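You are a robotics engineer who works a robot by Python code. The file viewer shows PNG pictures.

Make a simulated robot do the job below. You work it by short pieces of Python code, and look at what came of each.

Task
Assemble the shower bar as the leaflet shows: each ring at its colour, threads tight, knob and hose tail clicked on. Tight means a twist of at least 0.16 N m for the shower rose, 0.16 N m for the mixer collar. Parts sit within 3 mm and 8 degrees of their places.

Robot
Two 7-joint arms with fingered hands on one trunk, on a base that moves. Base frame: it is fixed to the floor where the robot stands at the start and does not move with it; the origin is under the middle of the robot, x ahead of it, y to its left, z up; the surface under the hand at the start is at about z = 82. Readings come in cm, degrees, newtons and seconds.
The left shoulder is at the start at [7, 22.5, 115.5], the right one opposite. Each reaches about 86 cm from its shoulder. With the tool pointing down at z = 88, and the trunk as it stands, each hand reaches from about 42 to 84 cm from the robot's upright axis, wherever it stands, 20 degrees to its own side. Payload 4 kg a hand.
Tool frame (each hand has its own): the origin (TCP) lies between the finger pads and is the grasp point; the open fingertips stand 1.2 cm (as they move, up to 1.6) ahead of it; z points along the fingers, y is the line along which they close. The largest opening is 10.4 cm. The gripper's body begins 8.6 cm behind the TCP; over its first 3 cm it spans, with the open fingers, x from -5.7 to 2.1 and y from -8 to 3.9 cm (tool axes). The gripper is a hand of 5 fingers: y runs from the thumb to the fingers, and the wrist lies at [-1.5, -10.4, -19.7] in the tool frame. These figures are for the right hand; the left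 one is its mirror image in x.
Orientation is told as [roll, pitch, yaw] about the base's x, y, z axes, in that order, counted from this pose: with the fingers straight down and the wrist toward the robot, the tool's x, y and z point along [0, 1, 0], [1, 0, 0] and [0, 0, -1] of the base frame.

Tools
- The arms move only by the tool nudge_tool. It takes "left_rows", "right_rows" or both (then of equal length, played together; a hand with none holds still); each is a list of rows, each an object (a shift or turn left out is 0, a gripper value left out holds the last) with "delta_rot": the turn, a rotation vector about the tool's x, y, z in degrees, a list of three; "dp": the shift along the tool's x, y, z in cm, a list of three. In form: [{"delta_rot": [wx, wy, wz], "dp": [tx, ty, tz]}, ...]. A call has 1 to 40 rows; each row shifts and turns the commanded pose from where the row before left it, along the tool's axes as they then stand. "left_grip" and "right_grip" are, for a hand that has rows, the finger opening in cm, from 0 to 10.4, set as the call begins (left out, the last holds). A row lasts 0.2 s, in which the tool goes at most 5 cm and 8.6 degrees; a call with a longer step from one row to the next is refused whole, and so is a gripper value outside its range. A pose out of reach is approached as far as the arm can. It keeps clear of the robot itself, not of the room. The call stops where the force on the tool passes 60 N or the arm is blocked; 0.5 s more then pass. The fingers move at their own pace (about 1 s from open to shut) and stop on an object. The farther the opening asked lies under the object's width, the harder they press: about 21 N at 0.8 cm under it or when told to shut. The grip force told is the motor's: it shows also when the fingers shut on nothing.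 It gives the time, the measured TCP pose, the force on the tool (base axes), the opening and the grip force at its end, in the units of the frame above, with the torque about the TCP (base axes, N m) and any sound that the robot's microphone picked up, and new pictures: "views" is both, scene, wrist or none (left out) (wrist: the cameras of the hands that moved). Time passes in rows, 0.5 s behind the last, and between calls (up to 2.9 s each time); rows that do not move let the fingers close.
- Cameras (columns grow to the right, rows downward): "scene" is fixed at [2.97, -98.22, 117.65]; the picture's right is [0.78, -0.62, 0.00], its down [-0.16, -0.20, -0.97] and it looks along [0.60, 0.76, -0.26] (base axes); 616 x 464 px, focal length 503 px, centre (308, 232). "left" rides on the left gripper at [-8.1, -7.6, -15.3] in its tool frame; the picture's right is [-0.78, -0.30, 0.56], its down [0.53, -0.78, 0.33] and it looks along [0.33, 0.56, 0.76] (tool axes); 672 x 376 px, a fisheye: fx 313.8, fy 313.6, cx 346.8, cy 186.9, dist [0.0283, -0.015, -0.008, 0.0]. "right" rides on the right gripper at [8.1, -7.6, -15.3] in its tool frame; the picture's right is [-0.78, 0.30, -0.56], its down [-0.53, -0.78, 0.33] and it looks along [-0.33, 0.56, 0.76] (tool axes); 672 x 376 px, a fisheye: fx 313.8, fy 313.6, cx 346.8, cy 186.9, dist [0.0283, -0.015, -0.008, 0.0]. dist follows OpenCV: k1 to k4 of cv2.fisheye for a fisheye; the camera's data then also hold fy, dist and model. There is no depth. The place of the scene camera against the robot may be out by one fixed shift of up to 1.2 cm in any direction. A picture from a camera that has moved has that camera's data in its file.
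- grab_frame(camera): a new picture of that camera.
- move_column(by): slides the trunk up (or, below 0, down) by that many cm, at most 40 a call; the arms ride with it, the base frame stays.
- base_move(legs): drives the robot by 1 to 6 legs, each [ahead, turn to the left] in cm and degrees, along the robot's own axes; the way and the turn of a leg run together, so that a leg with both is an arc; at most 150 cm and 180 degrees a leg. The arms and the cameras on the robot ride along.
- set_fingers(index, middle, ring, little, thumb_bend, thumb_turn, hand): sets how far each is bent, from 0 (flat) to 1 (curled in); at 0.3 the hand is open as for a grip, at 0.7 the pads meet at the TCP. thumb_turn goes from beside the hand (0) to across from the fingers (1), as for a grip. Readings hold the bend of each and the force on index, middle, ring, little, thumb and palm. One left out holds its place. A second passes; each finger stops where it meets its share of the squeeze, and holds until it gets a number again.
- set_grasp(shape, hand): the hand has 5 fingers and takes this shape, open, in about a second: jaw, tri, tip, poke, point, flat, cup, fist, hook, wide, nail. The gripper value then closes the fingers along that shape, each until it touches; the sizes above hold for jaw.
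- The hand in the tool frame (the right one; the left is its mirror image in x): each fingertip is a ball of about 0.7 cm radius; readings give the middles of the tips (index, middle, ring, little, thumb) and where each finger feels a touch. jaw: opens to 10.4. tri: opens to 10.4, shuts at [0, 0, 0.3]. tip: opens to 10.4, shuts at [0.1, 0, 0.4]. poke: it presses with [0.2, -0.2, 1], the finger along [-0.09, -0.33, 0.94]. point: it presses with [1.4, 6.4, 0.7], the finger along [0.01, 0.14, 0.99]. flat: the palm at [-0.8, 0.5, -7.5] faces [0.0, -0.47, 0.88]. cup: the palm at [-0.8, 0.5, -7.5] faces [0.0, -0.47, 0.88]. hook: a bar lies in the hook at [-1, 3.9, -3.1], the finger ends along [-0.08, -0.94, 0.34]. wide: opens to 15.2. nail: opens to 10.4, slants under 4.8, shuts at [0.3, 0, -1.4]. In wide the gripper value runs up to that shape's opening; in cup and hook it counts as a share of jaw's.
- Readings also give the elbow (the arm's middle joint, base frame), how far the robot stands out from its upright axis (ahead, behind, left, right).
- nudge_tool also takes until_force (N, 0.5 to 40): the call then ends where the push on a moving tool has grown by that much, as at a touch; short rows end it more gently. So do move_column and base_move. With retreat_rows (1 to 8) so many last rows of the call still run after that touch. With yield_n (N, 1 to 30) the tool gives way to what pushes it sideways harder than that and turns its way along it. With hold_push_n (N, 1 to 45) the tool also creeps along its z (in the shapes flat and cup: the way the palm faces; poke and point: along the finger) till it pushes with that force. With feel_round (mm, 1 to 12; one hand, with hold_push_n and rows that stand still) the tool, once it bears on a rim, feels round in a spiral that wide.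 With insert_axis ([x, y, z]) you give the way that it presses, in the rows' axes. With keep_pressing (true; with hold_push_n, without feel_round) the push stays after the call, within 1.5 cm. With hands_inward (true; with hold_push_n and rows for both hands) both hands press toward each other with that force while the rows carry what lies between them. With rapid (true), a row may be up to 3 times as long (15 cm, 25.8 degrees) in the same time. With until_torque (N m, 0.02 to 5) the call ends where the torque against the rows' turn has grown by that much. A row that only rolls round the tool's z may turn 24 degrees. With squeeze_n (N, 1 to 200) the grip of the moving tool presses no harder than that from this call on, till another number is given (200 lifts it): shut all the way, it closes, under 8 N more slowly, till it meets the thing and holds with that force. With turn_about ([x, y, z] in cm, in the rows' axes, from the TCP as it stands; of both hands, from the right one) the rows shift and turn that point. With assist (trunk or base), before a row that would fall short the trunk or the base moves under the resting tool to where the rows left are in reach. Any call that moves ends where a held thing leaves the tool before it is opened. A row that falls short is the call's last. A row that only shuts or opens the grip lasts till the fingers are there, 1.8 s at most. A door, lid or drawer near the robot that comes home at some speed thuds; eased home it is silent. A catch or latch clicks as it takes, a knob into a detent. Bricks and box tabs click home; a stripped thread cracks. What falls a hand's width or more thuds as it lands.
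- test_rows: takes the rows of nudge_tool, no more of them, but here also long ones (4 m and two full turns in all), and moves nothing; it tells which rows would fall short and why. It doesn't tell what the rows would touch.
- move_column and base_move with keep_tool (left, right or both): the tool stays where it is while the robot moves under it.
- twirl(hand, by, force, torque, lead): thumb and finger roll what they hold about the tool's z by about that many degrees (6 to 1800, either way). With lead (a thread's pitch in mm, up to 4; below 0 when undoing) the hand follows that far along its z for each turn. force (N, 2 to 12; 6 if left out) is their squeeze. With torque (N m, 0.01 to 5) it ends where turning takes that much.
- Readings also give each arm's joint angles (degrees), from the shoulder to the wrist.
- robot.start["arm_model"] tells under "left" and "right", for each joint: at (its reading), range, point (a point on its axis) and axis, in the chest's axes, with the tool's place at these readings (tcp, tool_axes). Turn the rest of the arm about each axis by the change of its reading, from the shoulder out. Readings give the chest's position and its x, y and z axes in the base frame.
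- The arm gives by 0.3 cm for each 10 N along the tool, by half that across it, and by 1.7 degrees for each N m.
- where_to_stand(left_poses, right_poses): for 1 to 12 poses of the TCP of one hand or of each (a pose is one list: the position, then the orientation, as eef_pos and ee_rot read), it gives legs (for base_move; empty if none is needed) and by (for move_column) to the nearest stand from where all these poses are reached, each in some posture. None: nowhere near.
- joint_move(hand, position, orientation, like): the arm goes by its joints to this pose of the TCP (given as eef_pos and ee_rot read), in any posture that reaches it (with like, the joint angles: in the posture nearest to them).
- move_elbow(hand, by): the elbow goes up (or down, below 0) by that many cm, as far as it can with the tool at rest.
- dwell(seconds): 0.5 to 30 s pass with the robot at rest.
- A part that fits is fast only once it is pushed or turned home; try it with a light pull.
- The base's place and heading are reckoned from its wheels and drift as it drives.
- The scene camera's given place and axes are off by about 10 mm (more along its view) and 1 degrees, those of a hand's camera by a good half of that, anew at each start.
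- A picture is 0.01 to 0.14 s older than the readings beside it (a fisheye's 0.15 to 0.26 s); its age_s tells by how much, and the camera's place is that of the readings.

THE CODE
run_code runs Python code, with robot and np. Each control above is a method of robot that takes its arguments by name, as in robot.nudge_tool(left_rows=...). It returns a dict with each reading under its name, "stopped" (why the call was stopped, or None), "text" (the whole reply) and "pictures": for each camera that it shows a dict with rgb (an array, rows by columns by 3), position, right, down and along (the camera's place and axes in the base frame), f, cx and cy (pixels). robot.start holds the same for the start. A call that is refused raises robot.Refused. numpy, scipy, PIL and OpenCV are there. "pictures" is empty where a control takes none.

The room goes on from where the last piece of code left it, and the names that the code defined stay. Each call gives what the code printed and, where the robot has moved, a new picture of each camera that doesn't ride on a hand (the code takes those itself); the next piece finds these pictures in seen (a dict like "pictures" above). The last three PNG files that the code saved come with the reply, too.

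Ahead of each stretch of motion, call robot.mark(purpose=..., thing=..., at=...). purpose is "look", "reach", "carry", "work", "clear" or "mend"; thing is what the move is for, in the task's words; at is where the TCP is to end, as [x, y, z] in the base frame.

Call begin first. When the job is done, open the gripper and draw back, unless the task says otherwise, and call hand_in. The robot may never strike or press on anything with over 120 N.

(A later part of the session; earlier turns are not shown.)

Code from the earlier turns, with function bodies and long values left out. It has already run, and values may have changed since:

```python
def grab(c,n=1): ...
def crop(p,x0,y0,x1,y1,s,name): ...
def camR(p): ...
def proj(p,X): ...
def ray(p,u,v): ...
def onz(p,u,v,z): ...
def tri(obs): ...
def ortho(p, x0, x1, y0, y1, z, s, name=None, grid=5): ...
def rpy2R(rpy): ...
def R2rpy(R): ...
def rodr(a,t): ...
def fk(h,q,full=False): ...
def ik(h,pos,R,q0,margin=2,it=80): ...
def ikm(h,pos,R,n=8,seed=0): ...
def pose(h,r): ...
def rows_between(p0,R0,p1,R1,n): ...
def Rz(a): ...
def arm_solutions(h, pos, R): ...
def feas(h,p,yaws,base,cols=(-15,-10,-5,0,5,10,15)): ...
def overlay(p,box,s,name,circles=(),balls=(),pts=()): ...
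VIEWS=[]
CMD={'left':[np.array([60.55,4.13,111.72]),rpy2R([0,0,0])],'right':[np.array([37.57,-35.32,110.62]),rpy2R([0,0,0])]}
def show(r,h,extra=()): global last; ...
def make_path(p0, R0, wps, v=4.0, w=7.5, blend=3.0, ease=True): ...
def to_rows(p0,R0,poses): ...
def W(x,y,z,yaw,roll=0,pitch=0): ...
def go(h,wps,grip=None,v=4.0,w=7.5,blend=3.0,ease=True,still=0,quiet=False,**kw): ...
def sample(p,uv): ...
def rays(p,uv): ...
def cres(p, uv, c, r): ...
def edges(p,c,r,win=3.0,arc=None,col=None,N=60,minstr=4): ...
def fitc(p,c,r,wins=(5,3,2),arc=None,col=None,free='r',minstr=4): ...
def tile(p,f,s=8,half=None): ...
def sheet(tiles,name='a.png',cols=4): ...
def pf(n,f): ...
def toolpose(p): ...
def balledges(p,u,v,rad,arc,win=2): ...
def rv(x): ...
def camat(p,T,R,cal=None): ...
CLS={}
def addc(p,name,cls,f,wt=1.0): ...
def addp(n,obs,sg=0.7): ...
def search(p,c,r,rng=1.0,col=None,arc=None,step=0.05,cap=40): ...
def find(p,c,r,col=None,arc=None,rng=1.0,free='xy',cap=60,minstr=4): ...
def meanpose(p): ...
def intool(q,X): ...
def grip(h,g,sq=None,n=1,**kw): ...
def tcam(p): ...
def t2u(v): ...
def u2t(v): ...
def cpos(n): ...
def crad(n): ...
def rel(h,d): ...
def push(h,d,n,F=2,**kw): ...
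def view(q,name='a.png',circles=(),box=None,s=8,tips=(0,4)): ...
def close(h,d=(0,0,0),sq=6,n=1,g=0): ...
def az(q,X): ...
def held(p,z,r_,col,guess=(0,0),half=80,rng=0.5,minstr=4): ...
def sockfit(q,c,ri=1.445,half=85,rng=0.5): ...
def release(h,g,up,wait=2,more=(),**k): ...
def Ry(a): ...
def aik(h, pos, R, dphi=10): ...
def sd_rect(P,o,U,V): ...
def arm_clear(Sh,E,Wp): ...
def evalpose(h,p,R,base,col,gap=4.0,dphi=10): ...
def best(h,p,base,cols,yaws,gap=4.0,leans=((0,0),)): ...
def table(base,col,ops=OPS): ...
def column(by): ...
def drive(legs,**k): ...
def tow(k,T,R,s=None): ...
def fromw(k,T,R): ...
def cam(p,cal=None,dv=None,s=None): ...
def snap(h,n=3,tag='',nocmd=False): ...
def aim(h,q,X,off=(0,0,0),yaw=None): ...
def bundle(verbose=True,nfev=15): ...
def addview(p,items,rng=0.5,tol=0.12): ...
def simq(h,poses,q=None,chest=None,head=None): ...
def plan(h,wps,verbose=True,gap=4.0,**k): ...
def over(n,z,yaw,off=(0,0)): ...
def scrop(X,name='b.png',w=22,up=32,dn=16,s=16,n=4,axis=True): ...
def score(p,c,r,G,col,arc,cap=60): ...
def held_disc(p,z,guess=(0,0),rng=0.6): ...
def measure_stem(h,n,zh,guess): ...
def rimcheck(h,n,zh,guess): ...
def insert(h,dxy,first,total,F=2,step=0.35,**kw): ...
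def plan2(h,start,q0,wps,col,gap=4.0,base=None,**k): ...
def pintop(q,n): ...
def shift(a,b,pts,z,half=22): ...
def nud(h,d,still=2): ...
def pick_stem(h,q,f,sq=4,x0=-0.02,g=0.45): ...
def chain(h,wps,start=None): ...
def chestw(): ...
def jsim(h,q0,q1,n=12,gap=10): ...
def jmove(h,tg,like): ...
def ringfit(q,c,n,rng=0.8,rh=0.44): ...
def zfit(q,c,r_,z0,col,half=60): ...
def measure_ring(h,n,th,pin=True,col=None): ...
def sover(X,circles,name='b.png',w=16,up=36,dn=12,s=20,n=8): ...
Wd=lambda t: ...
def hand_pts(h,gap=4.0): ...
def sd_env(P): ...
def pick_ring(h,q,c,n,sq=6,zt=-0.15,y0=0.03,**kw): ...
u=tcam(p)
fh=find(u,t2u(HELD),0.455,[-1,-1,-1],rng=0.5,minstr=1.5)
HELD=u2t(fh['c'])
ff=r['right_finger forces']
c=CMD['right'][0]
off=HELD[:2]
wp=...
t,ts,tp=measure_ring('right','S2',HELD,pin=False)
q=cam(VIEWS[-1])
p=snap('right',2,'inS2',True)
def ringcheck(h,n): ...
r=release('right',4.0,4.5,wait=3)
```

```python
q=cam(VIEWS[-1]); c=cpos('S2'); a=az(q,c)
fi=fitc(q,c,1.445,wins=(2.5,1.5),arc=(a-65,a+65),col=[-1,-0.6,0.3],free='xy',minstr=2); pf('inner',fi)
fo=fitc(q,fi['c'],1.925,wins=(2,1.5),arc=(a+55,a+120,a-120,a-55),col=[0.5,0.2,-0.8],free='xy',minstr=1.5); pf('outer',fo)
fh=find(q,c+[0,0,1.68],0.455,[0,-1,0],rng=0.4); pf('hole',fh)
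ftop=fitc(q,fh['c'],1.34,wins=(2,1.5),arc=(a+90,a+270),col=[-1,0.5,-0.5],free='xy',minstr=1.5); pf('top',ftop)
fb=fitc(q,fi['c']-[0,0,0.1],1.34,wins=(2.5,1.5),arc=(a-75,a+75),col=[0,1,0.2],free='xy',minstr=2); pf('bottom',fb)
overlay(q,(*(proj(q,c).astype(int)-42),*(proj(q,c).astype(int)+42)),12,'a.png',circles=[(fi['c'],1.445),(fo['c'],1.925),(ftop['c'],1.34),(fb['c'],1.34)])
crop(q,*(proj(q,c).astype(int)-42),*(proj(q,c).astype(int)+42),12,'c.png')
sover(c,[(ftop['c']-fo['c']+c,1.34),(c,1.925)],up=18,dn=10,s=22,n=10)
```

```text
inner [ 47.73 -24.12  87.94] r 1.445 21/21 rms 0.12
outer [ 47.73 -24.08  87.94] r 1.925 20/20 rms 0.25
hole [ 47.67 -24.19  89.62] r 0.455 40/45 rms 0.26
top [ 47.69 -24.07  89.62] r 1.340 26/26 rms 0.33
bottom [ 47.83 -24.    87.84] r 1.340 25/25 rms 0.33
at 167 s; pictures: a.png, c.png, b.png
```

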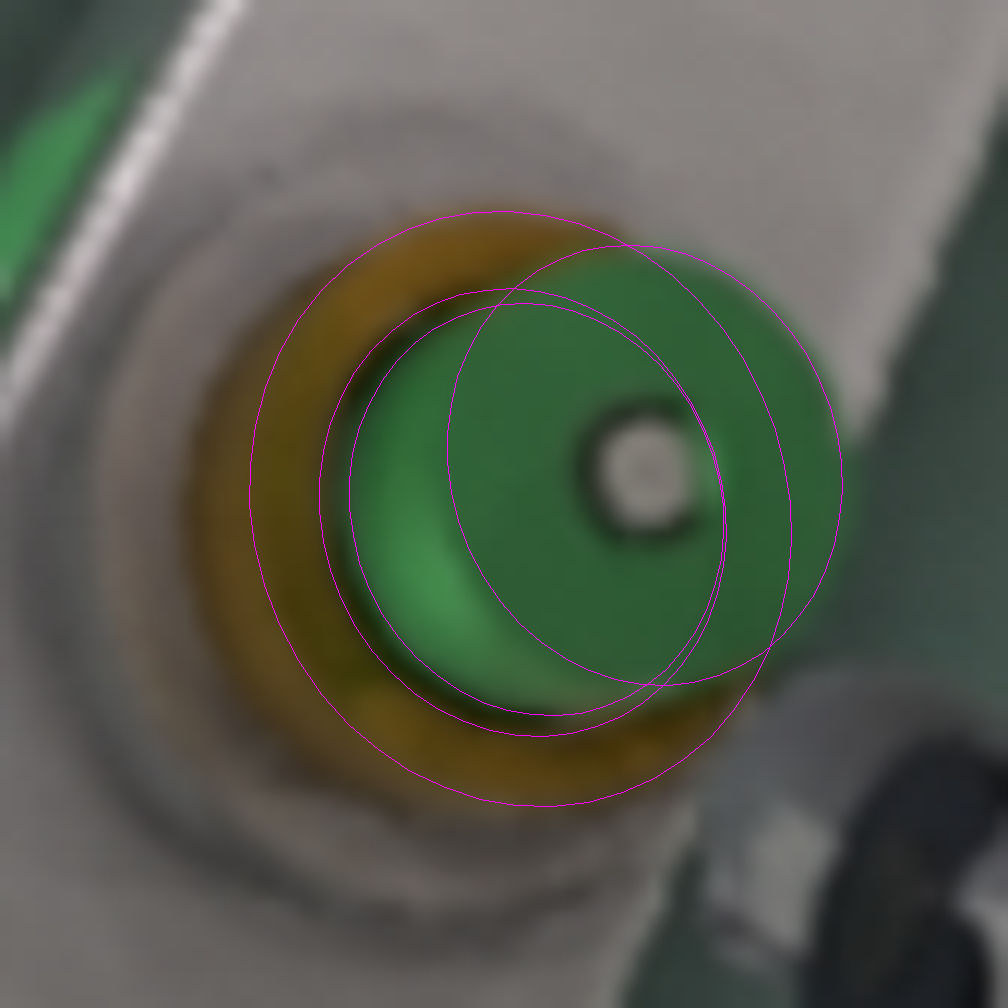

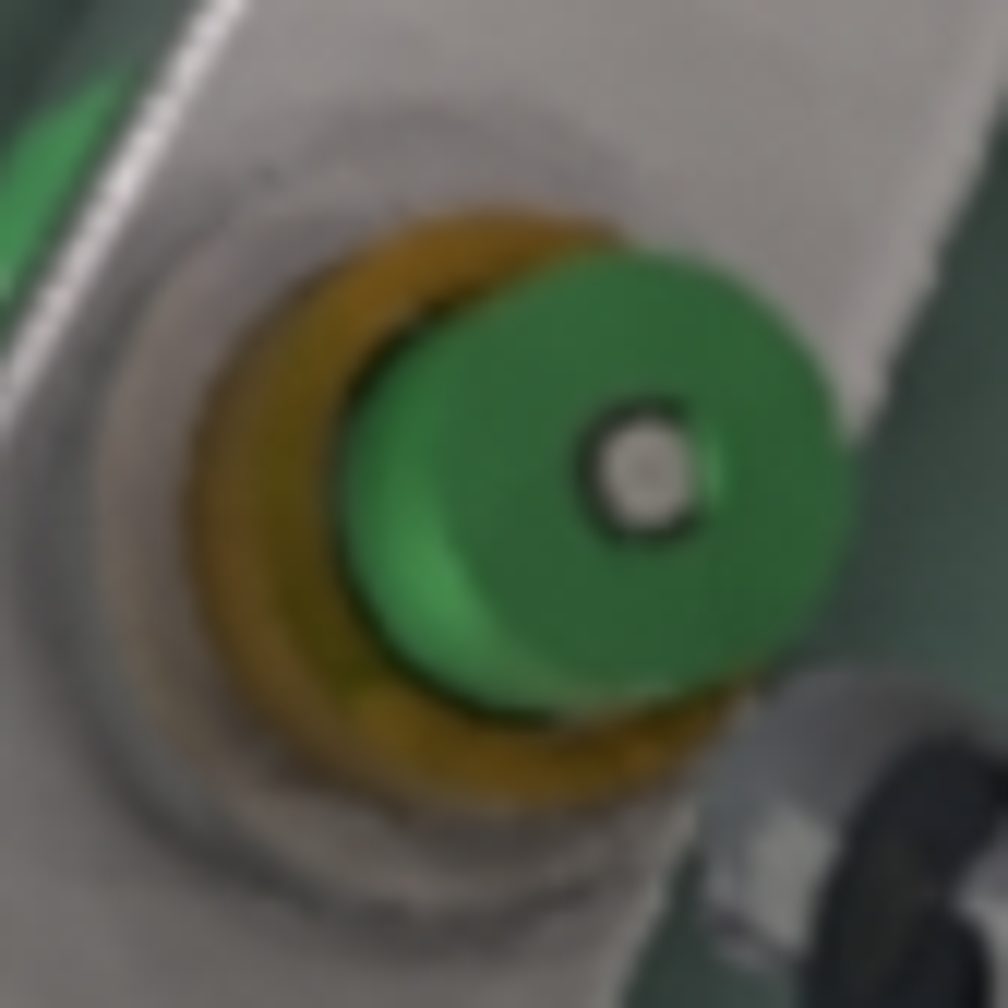

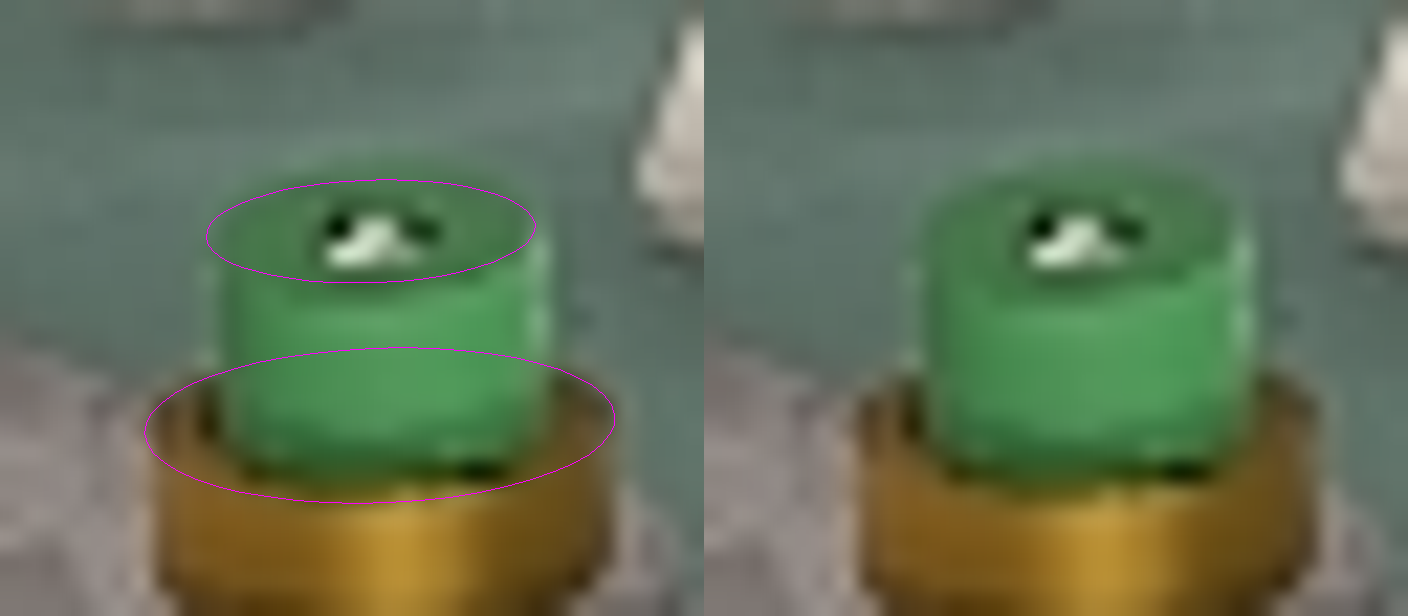

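```python
robot.mark(purpose='mend',thing='green ring',at=[47.6,-24.3,89.2])
tgt=fo['c']+[-0.08,-0.1,0]
tp,R=aim('right',q,[tgt[0],tgt[1],89.55],(-0.08,0.0,0))
r=go('right',[(tp+[0,0,2],R),(tp,R)],v=2,blend=1,still=2)
p=snap('right',4,'pre'); q=cam(p); a=az(q,c)
fi=fitc(q,search(q,c,1.445,0.4,[-1,-0.6,0.3],(a-65,a+65)),1.445,wins=(2,1.5),arc=(a-65,a+65),col=[-1,-0.6,0.3],free='xy',minstr=1.5); print('socket in tool',intool(q,fi['c']),fi['n'],'map',intool(q,c))
view(q,circles=[(fi['c'],1.445)],s=7,tips=(0,1,4))
```

```text
t 168.3 stopped: None | eef_pos=[47.62, -23.63, 89.34] ee_rot=[0.2, -0.3, 99.9] ft_force=[0.5, -0.1, -0.4] torque=[0.01, 0.03, 0.02] finger_gap=4.01 grasp_force=0.1 finger forces=[0.0, 0.0, 0.0, 0.1, 0.0, 0.1] elbow=[51.61, -64.78, 105.37] joint angles=[58.2, 32.0, -83.5, 129.4, 66.2, -61.2, -6.4]
   > right joints allow a turn about the tool's z of: [80.0, -200.0]
socket in tool [-0.22  0.05  1.53] 21 map [-0.16 -0.06  1.53]
at 168 s; pictures: scene, a.png
```

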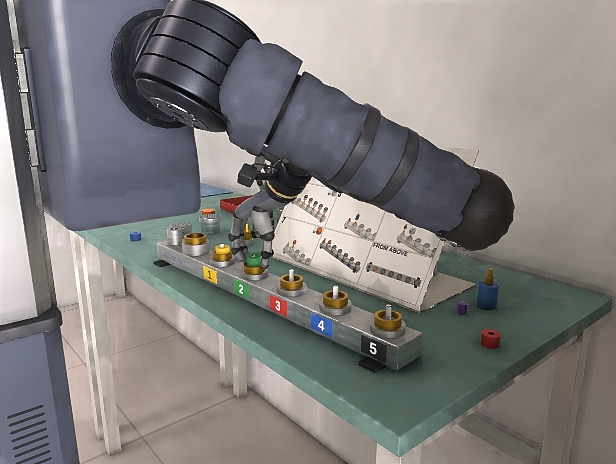

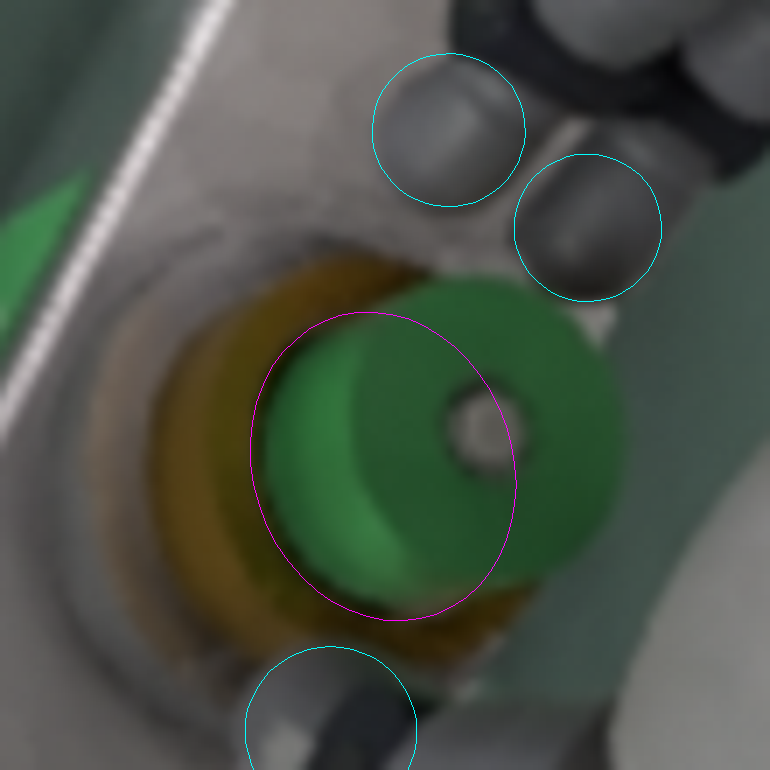

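```python
r=robot.nudge_tool(right_rows=[{'dp':[0,0,0]}]*5,right_grip=1.8,squeeze_n=6); show(r,'right',['fingertips','touch'])
p=snap('right',4,'regrip'); q=cam(p); view(q,circles=[],s=7,tips=())
sover(c,[(c+[0,0,0.95],1.34),(c,1.925)],up=18,dn=10,s=18,n=6)
```

```text
t 170.3 stopped: None | eef_pos=[47.63, -23.6, 89.37] ee_rot=[0.1, -0.3, 99.9] ft_force=[0.1, 0.5, 0.0] torque=[0.03, -0.02, 0.0] finger_gap=2.22 grasp_force=4.8 finger forces=[1.0, 3.0, 0.0, 0.0, 2.8, 0.0] elbow=[51.36, -64.55, 105.45] joint angles=[58.2, 31.9, -83.5, 129.4, 66.2, -61.2, -6.4] fingertips=[[0.92, 1.61, 0.41], [-0.76, 1.98, 0.47], [-2.5, -0.59, -6.22], [-3.59, -0.56, -6.84], [-0.04, -1.88, 0.33]] touch=[[0.48, 1.22, 0.27], [-0.43, 1.83, 1.22], None, None, [0.04, -1.34, 0.3]]
   > right joints allow a turn about the tool's z of: [80.0, -200.0]
at 170 s; pictures: scene, a.png, b.png
```

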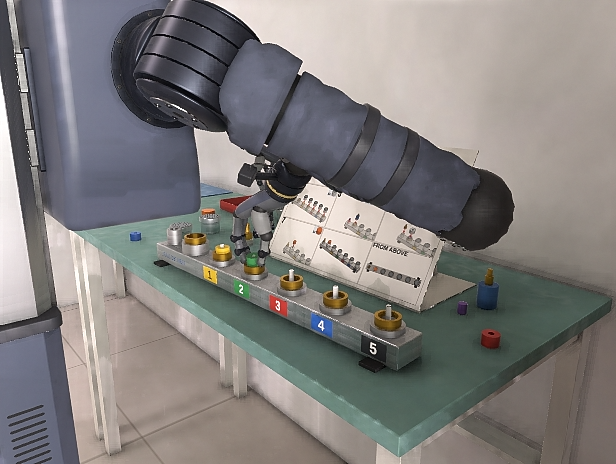

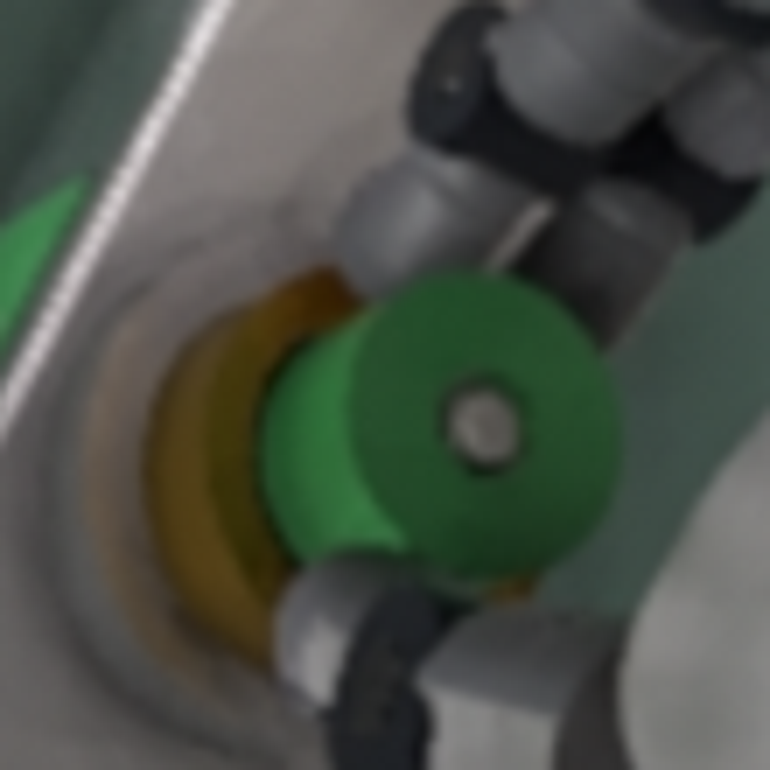

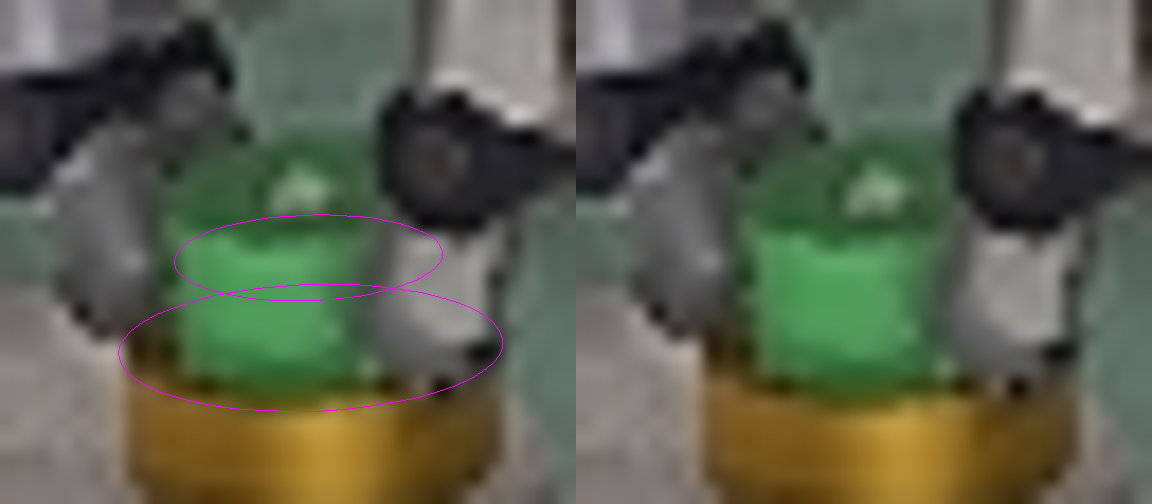

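```python
r=robot.nudge_tool(right_rows=[{'dp':[0,0,-0.35]},{'dp':[0.15,-0.15,0]},{'dp':[0,0,0]},{'dp':[0,0,0]},{'dp':[0,0,0]}]); show(r,'right',['fingertips','touch']); CMD['right'][0]=CMD['right'][0]+CMD['right'][1]@[0.15,-0.15,-0.35]
p=snap('right',4,'regrip2'); q=cam(p); a=az(q,c)
fi=fitc(q,search(q,c,1.445,0.4,[-1,-0.6,0.3],(a-65,a+65)),1.445,wins=(2,1.5),arc=(a-65,a+65),col=[-1,-0.6,0.3],free='xy',minstr=1.5); print('socket in tool',intool(q,fi['c']),fi['n'],'map',intool(q,c))
view(q,circles=[],s=8,tips=())
sover(c,[(c+[0,0,0.95],1.34),(c,1.925)],up=18,dn=10,s=18,n=6)
```

```text
t 171.7 stopped: None | eef_pos=[47.77, -23.93, 89.58] ee_rot=[0.2, -0.3, 99.9] ft_force=[-0.8, 0.2, 0.1] torque=[0.03, 0.0, 0.01] finger_gap=1.95 grasp_force=3.5 finger forces=[1.7, 1.3, 0.1, 0.0, 2.8, 0.0] elbow=[51.53, -64.61, 105.95] joint angles=[58.5, 32.5, -83.1, 129.9, 66.9, -61.4, -6.5] fingertips=[[0.92, 1.61, 0.41], [-0.9, 1.78, 0.4], [-2.5, -0.59, -6.22], [-3.66, -0.67, -6.71], [-0.04, -1.88, 0.33]] touch=[[0.58, 1.15, 0.42], [-0.5, 1.33, 0.39], None, None, [-0.02, -1.28, 0.31]]
   > right joints allow a turn about the tool's z of: [80.0, -200.0]
socket in tool [-0.06 -0.09  1.87] 11 map [-0.2   0.18  1.87]
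at 172 s; pictures: scene, a.png, b.png
```

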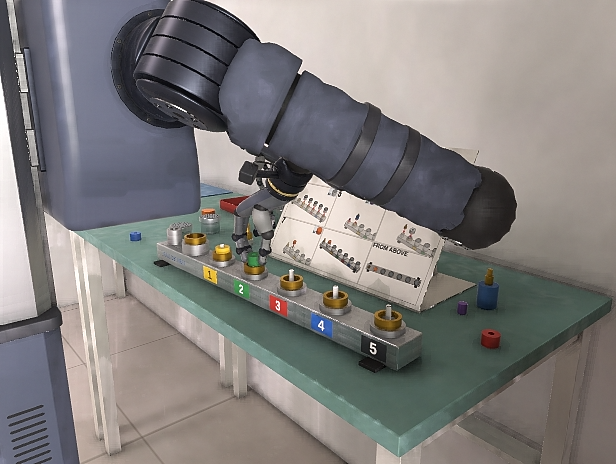

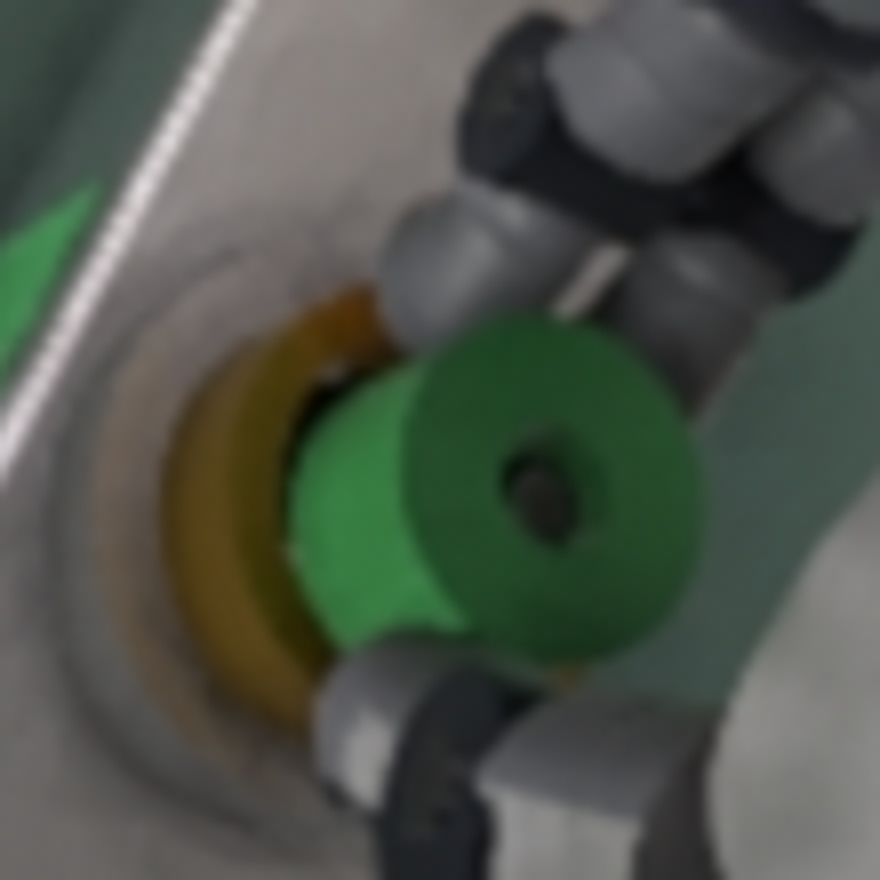

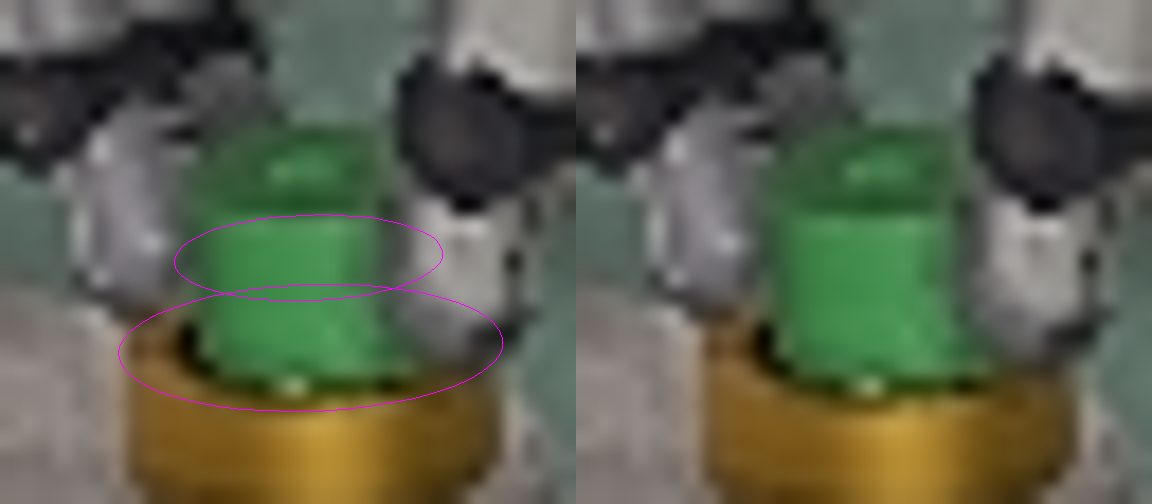

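```python
r=insert('right',(-0.07,0.08),0.0,0.5,F=2,step=0.12)
p=snap('right',4,'regrip3',True); q=cam(p); view(q,circles=[],s=8,tips=())
sover(c,[(c+[0,0,0.95],1.34),(c,1.925)],up=18,dn=10,s=18,n=6)
```

```text
t 173.6 stopped: stopped in row 7 (right hand): the force on the tool changed by as much as was asked; the commanded pose now lies on the row's line, as far along as the tool got | eef_pos=[47.69, -23.87, 89.29] ee_rot=[0.2, -0.3, 99.9] ft_force=[-0.2, 0.1, 1.1] torque=[0.01, 0.01, -0.03] finger_gap=1.98 grasp_force=3.2 finger forces=[2.5, 1.4, 0.0, 0.0, 2.9, 0.0] elbow=[51.44, -64.62, 105.66] joint angles=[58.3, 32.2, -83.3, 129.6, 66.6, -61.3, -6.6] touch=[[0.51, 1.22, 0.64], [-0.53, 1.36, 0.41], None, None, [0.05, -1.26, 0.27]]
   > right joints allow a turn about the tool's z of: [80.0, -200.0]
went down 0.29 of 0.5
at 174 s; pictures: scene, a.png, b.png
```

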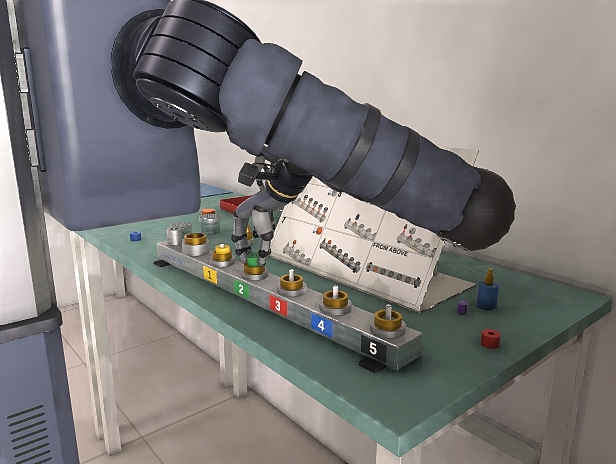

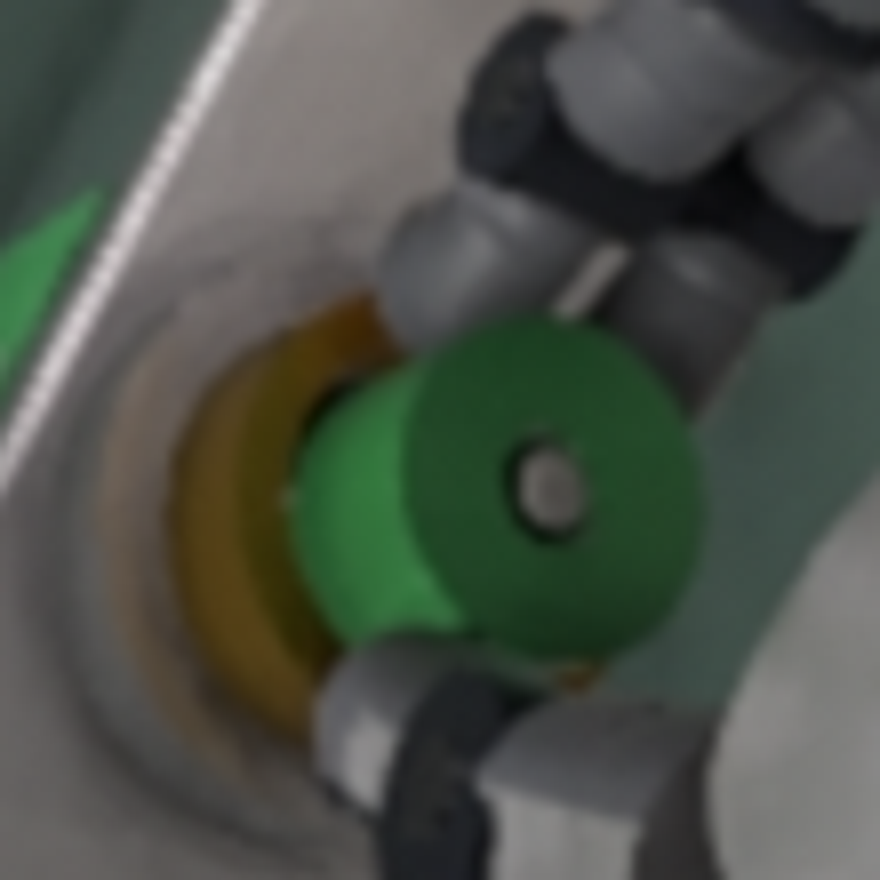

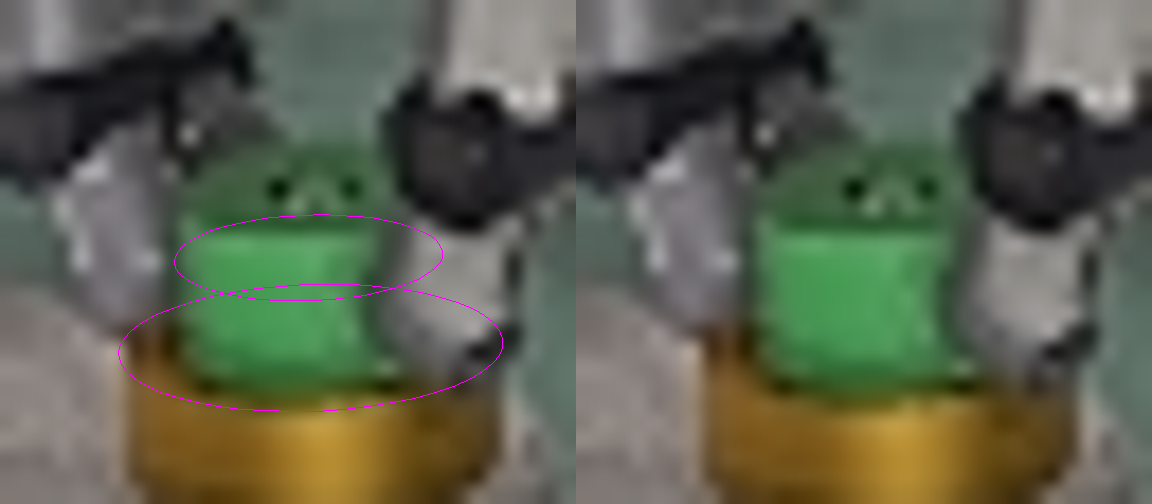

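```python
r=robot.nudge_tool(right_rows=[{'dp':[0,0,-0.12]}]+[{'dp':[0,0,0]}]*3,right_grip=4.0); show(r,'right'); CMD['right'][0]=CMD['right'][0]+[0,0,0.12]
p=snap('right',4,'open',True); q=cam(p); view(q,circles=[],s=7,tips=())
sover(c,[(c+[0,0,0.95],1.34),(c,1.925)],up=18,dn=10,s=18,n=6)
```

```text
t 174.9 stopped: None | eef_pos=[47.53, -23.81, 89.57] ee_rot=[0.1, -0.3, 99.9] ft_force=[-0.2, -0.2, 1.0] torque=[0.03, -0.01, -0.04] finger_gap=3.77 grasp_force=0.1 finger forces=[0.0, 0.0, 0.1, 0.0, 0.0, 0.0] elbow=[51.58, -65.01, 105.46] joint angles=[58.3, 32.3, -83.2, 129.8, 66.6, -61.4, -6.5]
   > right joints allow a turn about the tool's z of: [80.0, -200.0]
at 175 s; pictures: scene, a.png, b.png
```

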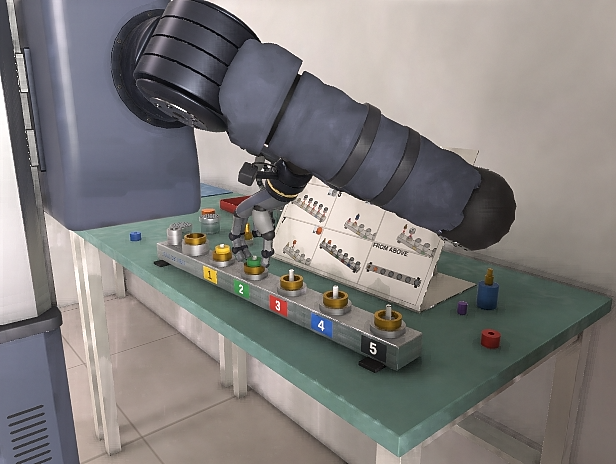

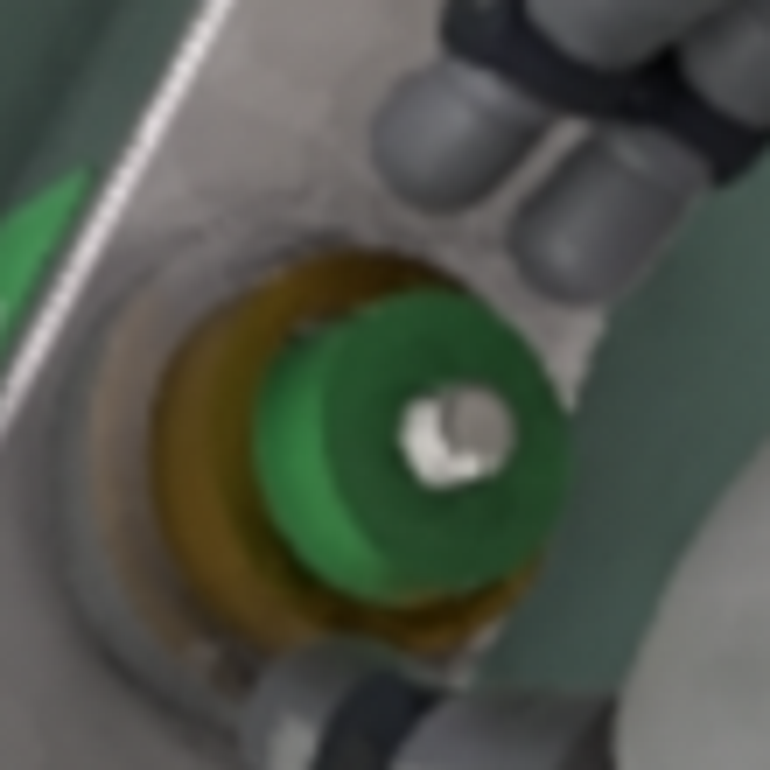

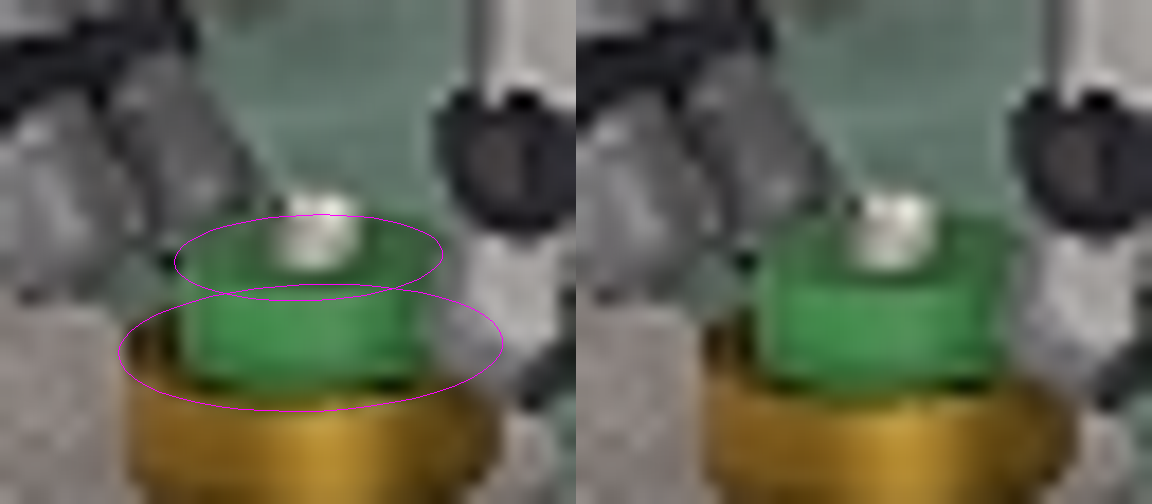

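```python
cr=cpos('red'); c=CMD['right'][0]
robot.mark(purpose='reach',thing='red ring',at=[cr[0],cr[1],83.5])
wp=[W(c[0],c[1],94.5,100),W(54,-40,95,92),W(cr[0]-1,cr[1]+1,93,70),W(cr[0],cr[1],87.5,70)]
_=plan('right',wp,blend=2)
r=go('right',wp,still=2,blend=2)
p=snap('right',4,'hoverR'); q=cam(p)
fh,fo=ringfit(q,cr,'red'); pf('hole',fh); pf('outer',fo); print(intool(q,fh['c']))
assert fh['n']>40 and np.linalg.norm(fh['c'][:2]-cr[:2])<0.5
def pick_ring(h,q,c,n,sq=8,zt=-0.15,y0=0.03,**kw):
    tp,R=aim(h,q,[c[0],c[1],CLS['ring'][0]+zt],(0,y0,0))
    r=go(h,[(tp+[0,0,2],R),(tp,R)],v=2,blend=1,still=2,**kw)
    if r['stopped']: raise RuntimeError('stopped')
    p=snap(h,3,'pre'); q=cam(p); fh,fo=ringfit(q,c,n,0.5); t=intool(q,fh['c']); print('ring',t,intool(q,fo['c']),fh['n'],fh['r'])
    if fh['n']<30 or np.abs(t[:2]).max()>0.4 or abs(fh['r']-0.45)>0.07:
        view(q,circles=[(fh['c'],0.455),(fo['c'],1.34)],tips=(0,1,4)); raise RuntimeError('not centred')
    r=robot.nudge_tool(**{h+'_rows':[{'dp':[0,0,0]}]*6,h+'_grip':1.5},squeeze_n=sq); show(r,h,['fingertips','touch'])
    p=snap(h,3,'grip'); u=tcam(p); fh=find(u,t2u([0,0,t[2]]),0.455,[-1,-1,-1],rng=0.5,minstr=1.5); th=u2t(fh['c']); print('held',th,fh['n'])
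    q=cam(p); view(q,circles=[(q['T']+q['R']@th,0.455),(q['T']+q['R']@th,1.34),(q['T']+q['R']@(th+[0,0,1.78]),1.34)],s=6,tips=(0,1,4)); return th
HELD=pick_ring('right',q,fh['c'],'red')
```

```text
rows 14 err 0.00 arm clear 11.9@0 hand 7.8@9 pt11 margin j4 9 end q [ 53.  76. -70.  98. 113. -54. -63.] elbow [ 35. -81. 115.] | every row is in reach
t 178.2 stopped: None | eef_pos=[65.7, -60.82, 87.19] ee_rot=[0.0, 0.0, 69.7] ft_force=[-0.8, -0.1, 0.4] torque=[0.01, -0.03, 0.0] finger_gap=3.84 grasp_force=0.1 finger forces=[0.1, 0.1, 0.1, 0.0, 0.0, 0.1] elbow=[34.88, -80.5, 115.05] joint angles=[53.3, 76.0, -70.1, 97.8, 112.7, -53.8, -62.7]
   > right joints allow a turn about the tool's z of: [190.0, -140.0]
hole [ 65.72 -61.09  83.65] r 0.458 60/60 rms 0.09
outer [ 65.72 -61.09  83.65] r 1.340 33/33 rms 0.27
[-0.05  0.16  3.71]
t 179.3 stopped: None | eef_pos=[65.88, -60.47, 83.42] ee_rot=[0.0, 0.0, 69.7] ft_force=[-0.1, -0.2, -0.4] torque=[-0.01, -0.03, 0.01] finger_gap=3.84 grasp_force=0.0 finger forces=[0.0, 0.0, 0.1, 0.0, 0.0, 0.0] elbow=[35.62, -80.31, 113.5] joint angles=[49.8, 73.2, -71.0, 94.6, 112.4, -50.4, -65.8]
   > right joints allow a turn about the tool's z of: [30.0, -140.0]
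ring [ 0.02 -0.18 -0.09] [ 0.01 -0.16 -0.09] 60 0.4583208912421668
t 181.5 stopped: None | eef_pos=[65.89, -60.49, 83.45] ee_rot=[0.0, 0.0, 69.7] ft_force=[0.0, 1.0, 0.0] torque=[-0.01, -0.01, 0.0] finger_gap=2.01 grasp_force=5.3 finger forces=[2.6, 1.6, 0.0, 0.1, 4.8, 0.0] elbow=[35.62, -80.31, 113.5] joint angles=[49.8, 73.3, -71.0, 94.6, 112.3, -50.4, -65.7] fingertips=[[0.93, 1.65, 0.43], [-0.89, 1.44, 0.33], [-2.54, -0.64, -6.35], [-3.65, -0.53, -6.88], [0.05, -1.92, 0.31]] touch=[[0.67, 1.19, 0.39], [-0.57, 1.06, 0.44], None, None, [-0.04, -1.38, 0.31]]
   > right joints allow a turn about the tool's z of: [30.0, -140.0]
held [ 0.03  0.01 -0.09] 60
at 182 s; pictures: scene, a.png
```

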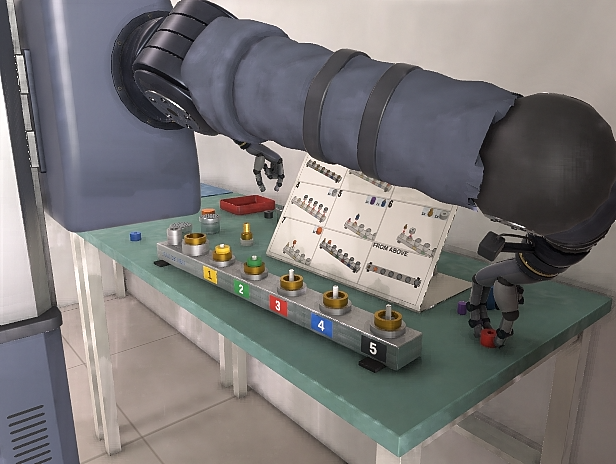

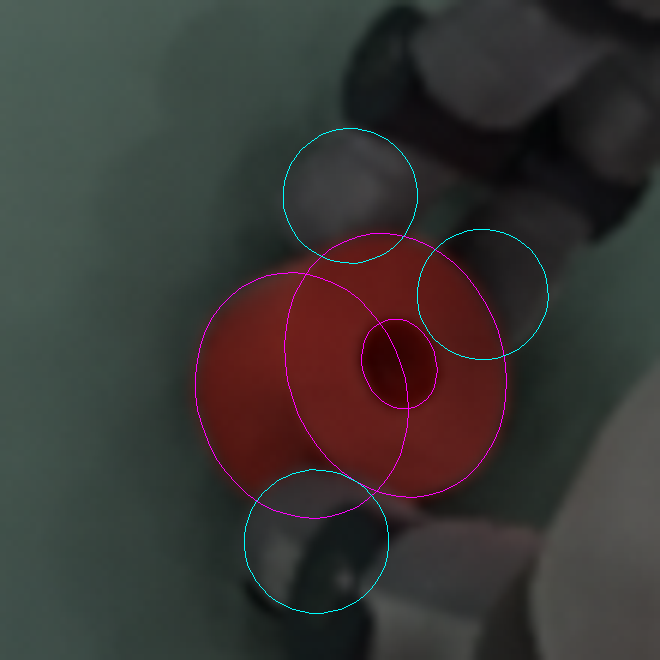

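```python
def ring_over(h,n,th):
    global q
    t,ts,tp=measure_ring(h,n,th,pin=False); q=cam(VIEWS[-1])
    sover(cpos(n),[(Wd(t),1.34),(Wd(t+[0,0,1.78]),1.34),(Wd(ts),1.92),(Wd(ts),1.445),(Wd(ts+[0,0,-1.45]),0.39)],up=28,s=16,w=18); return t,ts
robot.mark(purpose='carry',thing='red ring',at=[48.8,-34.1,89.4])
c=CMD['right'][0]; off=HELD[:2]
wp=[W(c[0],c[1],93.5,70),W(54,-44,95,92),over('S3',94.5,100,off),over('S3',91.7,100,off)]
_=plan('right',wp,gap=2.2,blend=2)
r=go('right',wp,still=2,blend=2); print(r['right_fingertips'],r.get('right_touch'))
t,ts=ring_over('right','S3',HELD)
```

```text
rows 13 err 0.00 arm clear 11.3@0 hand 8.6@4 pt11 margin j4 7 end q [ 59.  53. -77. 136.  82. -60. -22.] elbow [ 45. -74. 110.] | every row is in reach
t 184.8 stopped: None | eef_pos=[48.77, -33.67, 91.6] ee_rot=[0.0, -0.2, 100.1] ft_force=[-0.2, -0.2, 0.0] torque=[0.03, -0.01, 0.0] finger_gap=1.78 grasp_force=5.8 finger forces=[3.1, 1.7, 0.1, 0.0, 5.0, 0.1] elbow=[45.41, -74.1, 109.43] joint angles=[58.1, 52.8, -76.6, 136.4, 81.2, -59.9, -22.4]
   > right joints allow a turn about the tool's z of: [20.0, -200.0]
[[0.93, 1.65, 0.43], [-0.89, 1.44, 0.33], [-2.48, -0.47, -6.47], [-3.71, -0.64, -6.98], [0.09, -1.94, 0.29]] [[0.56, 1.19, 0.38], [-0.51, 1.16, 0.45], None, None, [0.15, -1.31, 0.39]]
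hole [ 0.07  0.   -0.09] bottom [ 0.06 -0.01  1.69] 16 socket [-0.24  0.14  3.75] 24 map [-0.07 -0.02  3.75]
=> move [-0.32  0.14]
at 185 s; pictures: scene, a.png, b.png
```

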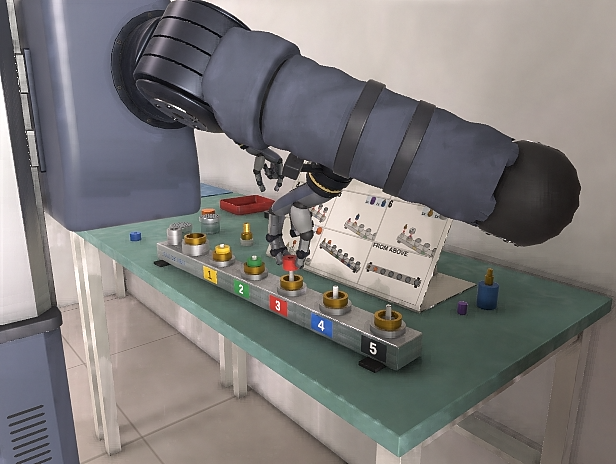

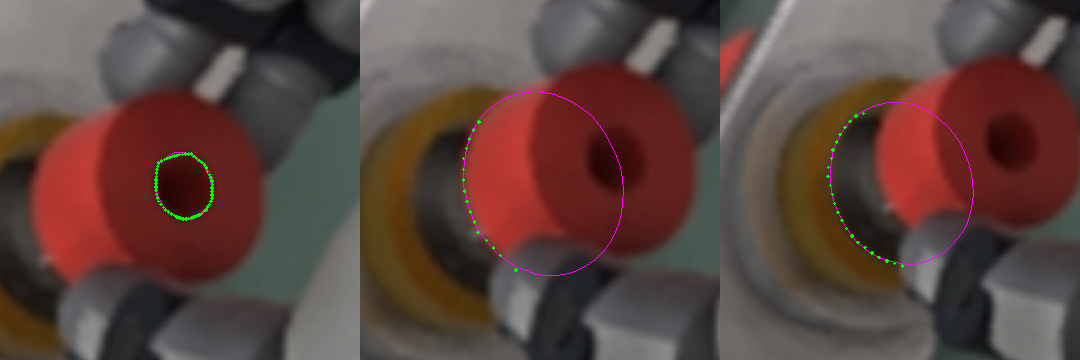

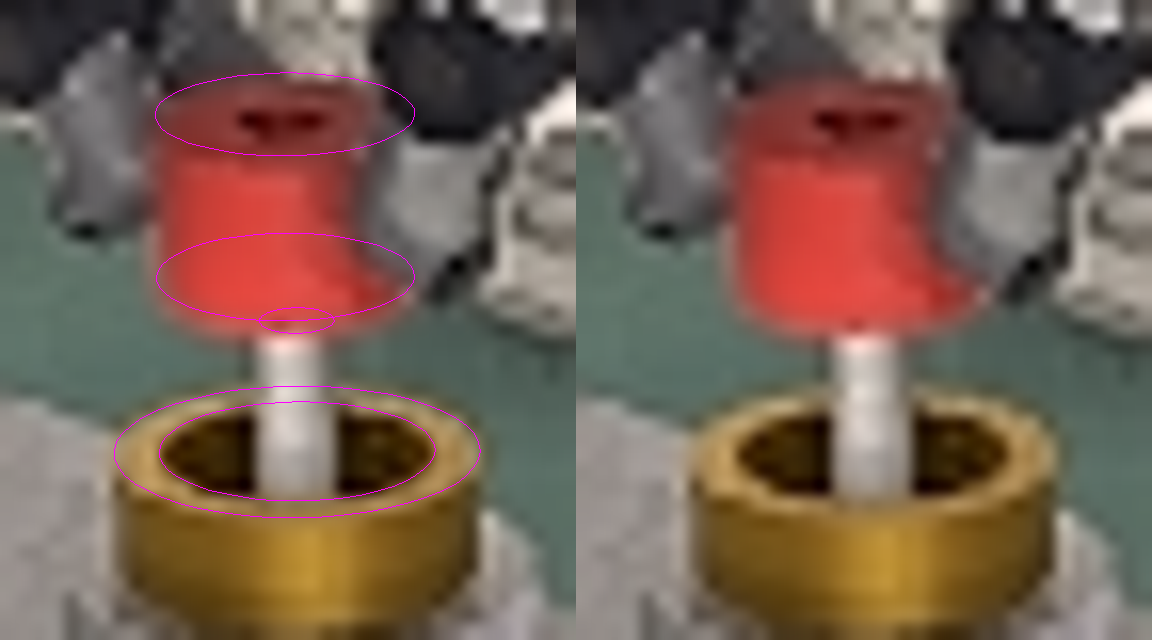

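```python
r=insert('right',(-0.23,0.08),0.0,2.3,F=2,step=0.25)
p=snap('right',2,'inS3',True); view(cam(p),'a.png',s=6,tips=()); c=cpos('S3'); sover(c,[(c+[0,0,1.0],1.34),(c,1.925)],up=20,dn=10,s=16,n=4)
```

```text
t 186.4 stopped: stopped in row 6 (right hand): the force on the tool changed by as much as was asked; the commanded pose now lies on the row's line, as far along as the tool got | eef_pos=[49.13, -33.43, 91.2] ee_rot=[0.0, -0.3, 100.1] ft_force=[-0.1, 0.7, -0.2] torque=[0.03, 0.02, 0.0] finger_gap=1.99 grasp_force=6.6 finger forces=[4.3, 2.7, 0.1, 0.1, 5.8, 0.0] elbow=[45.2, -73.78, 109.29] joint angles=[57.7, 52.2, -76.9, 135.3, 80.9, -59.7, -23.1] touch=[[0.56, 1.18, 0.47], [-0.63, 1.16, 0.44], None, None, [0.01, -1.37, 0.36]]
   > right joints allow a turn about the tool's z of: [20.0, -200.0]
went down 0.4 of 2.3
at 186 s; pictures: scene, a.png, b.png
```

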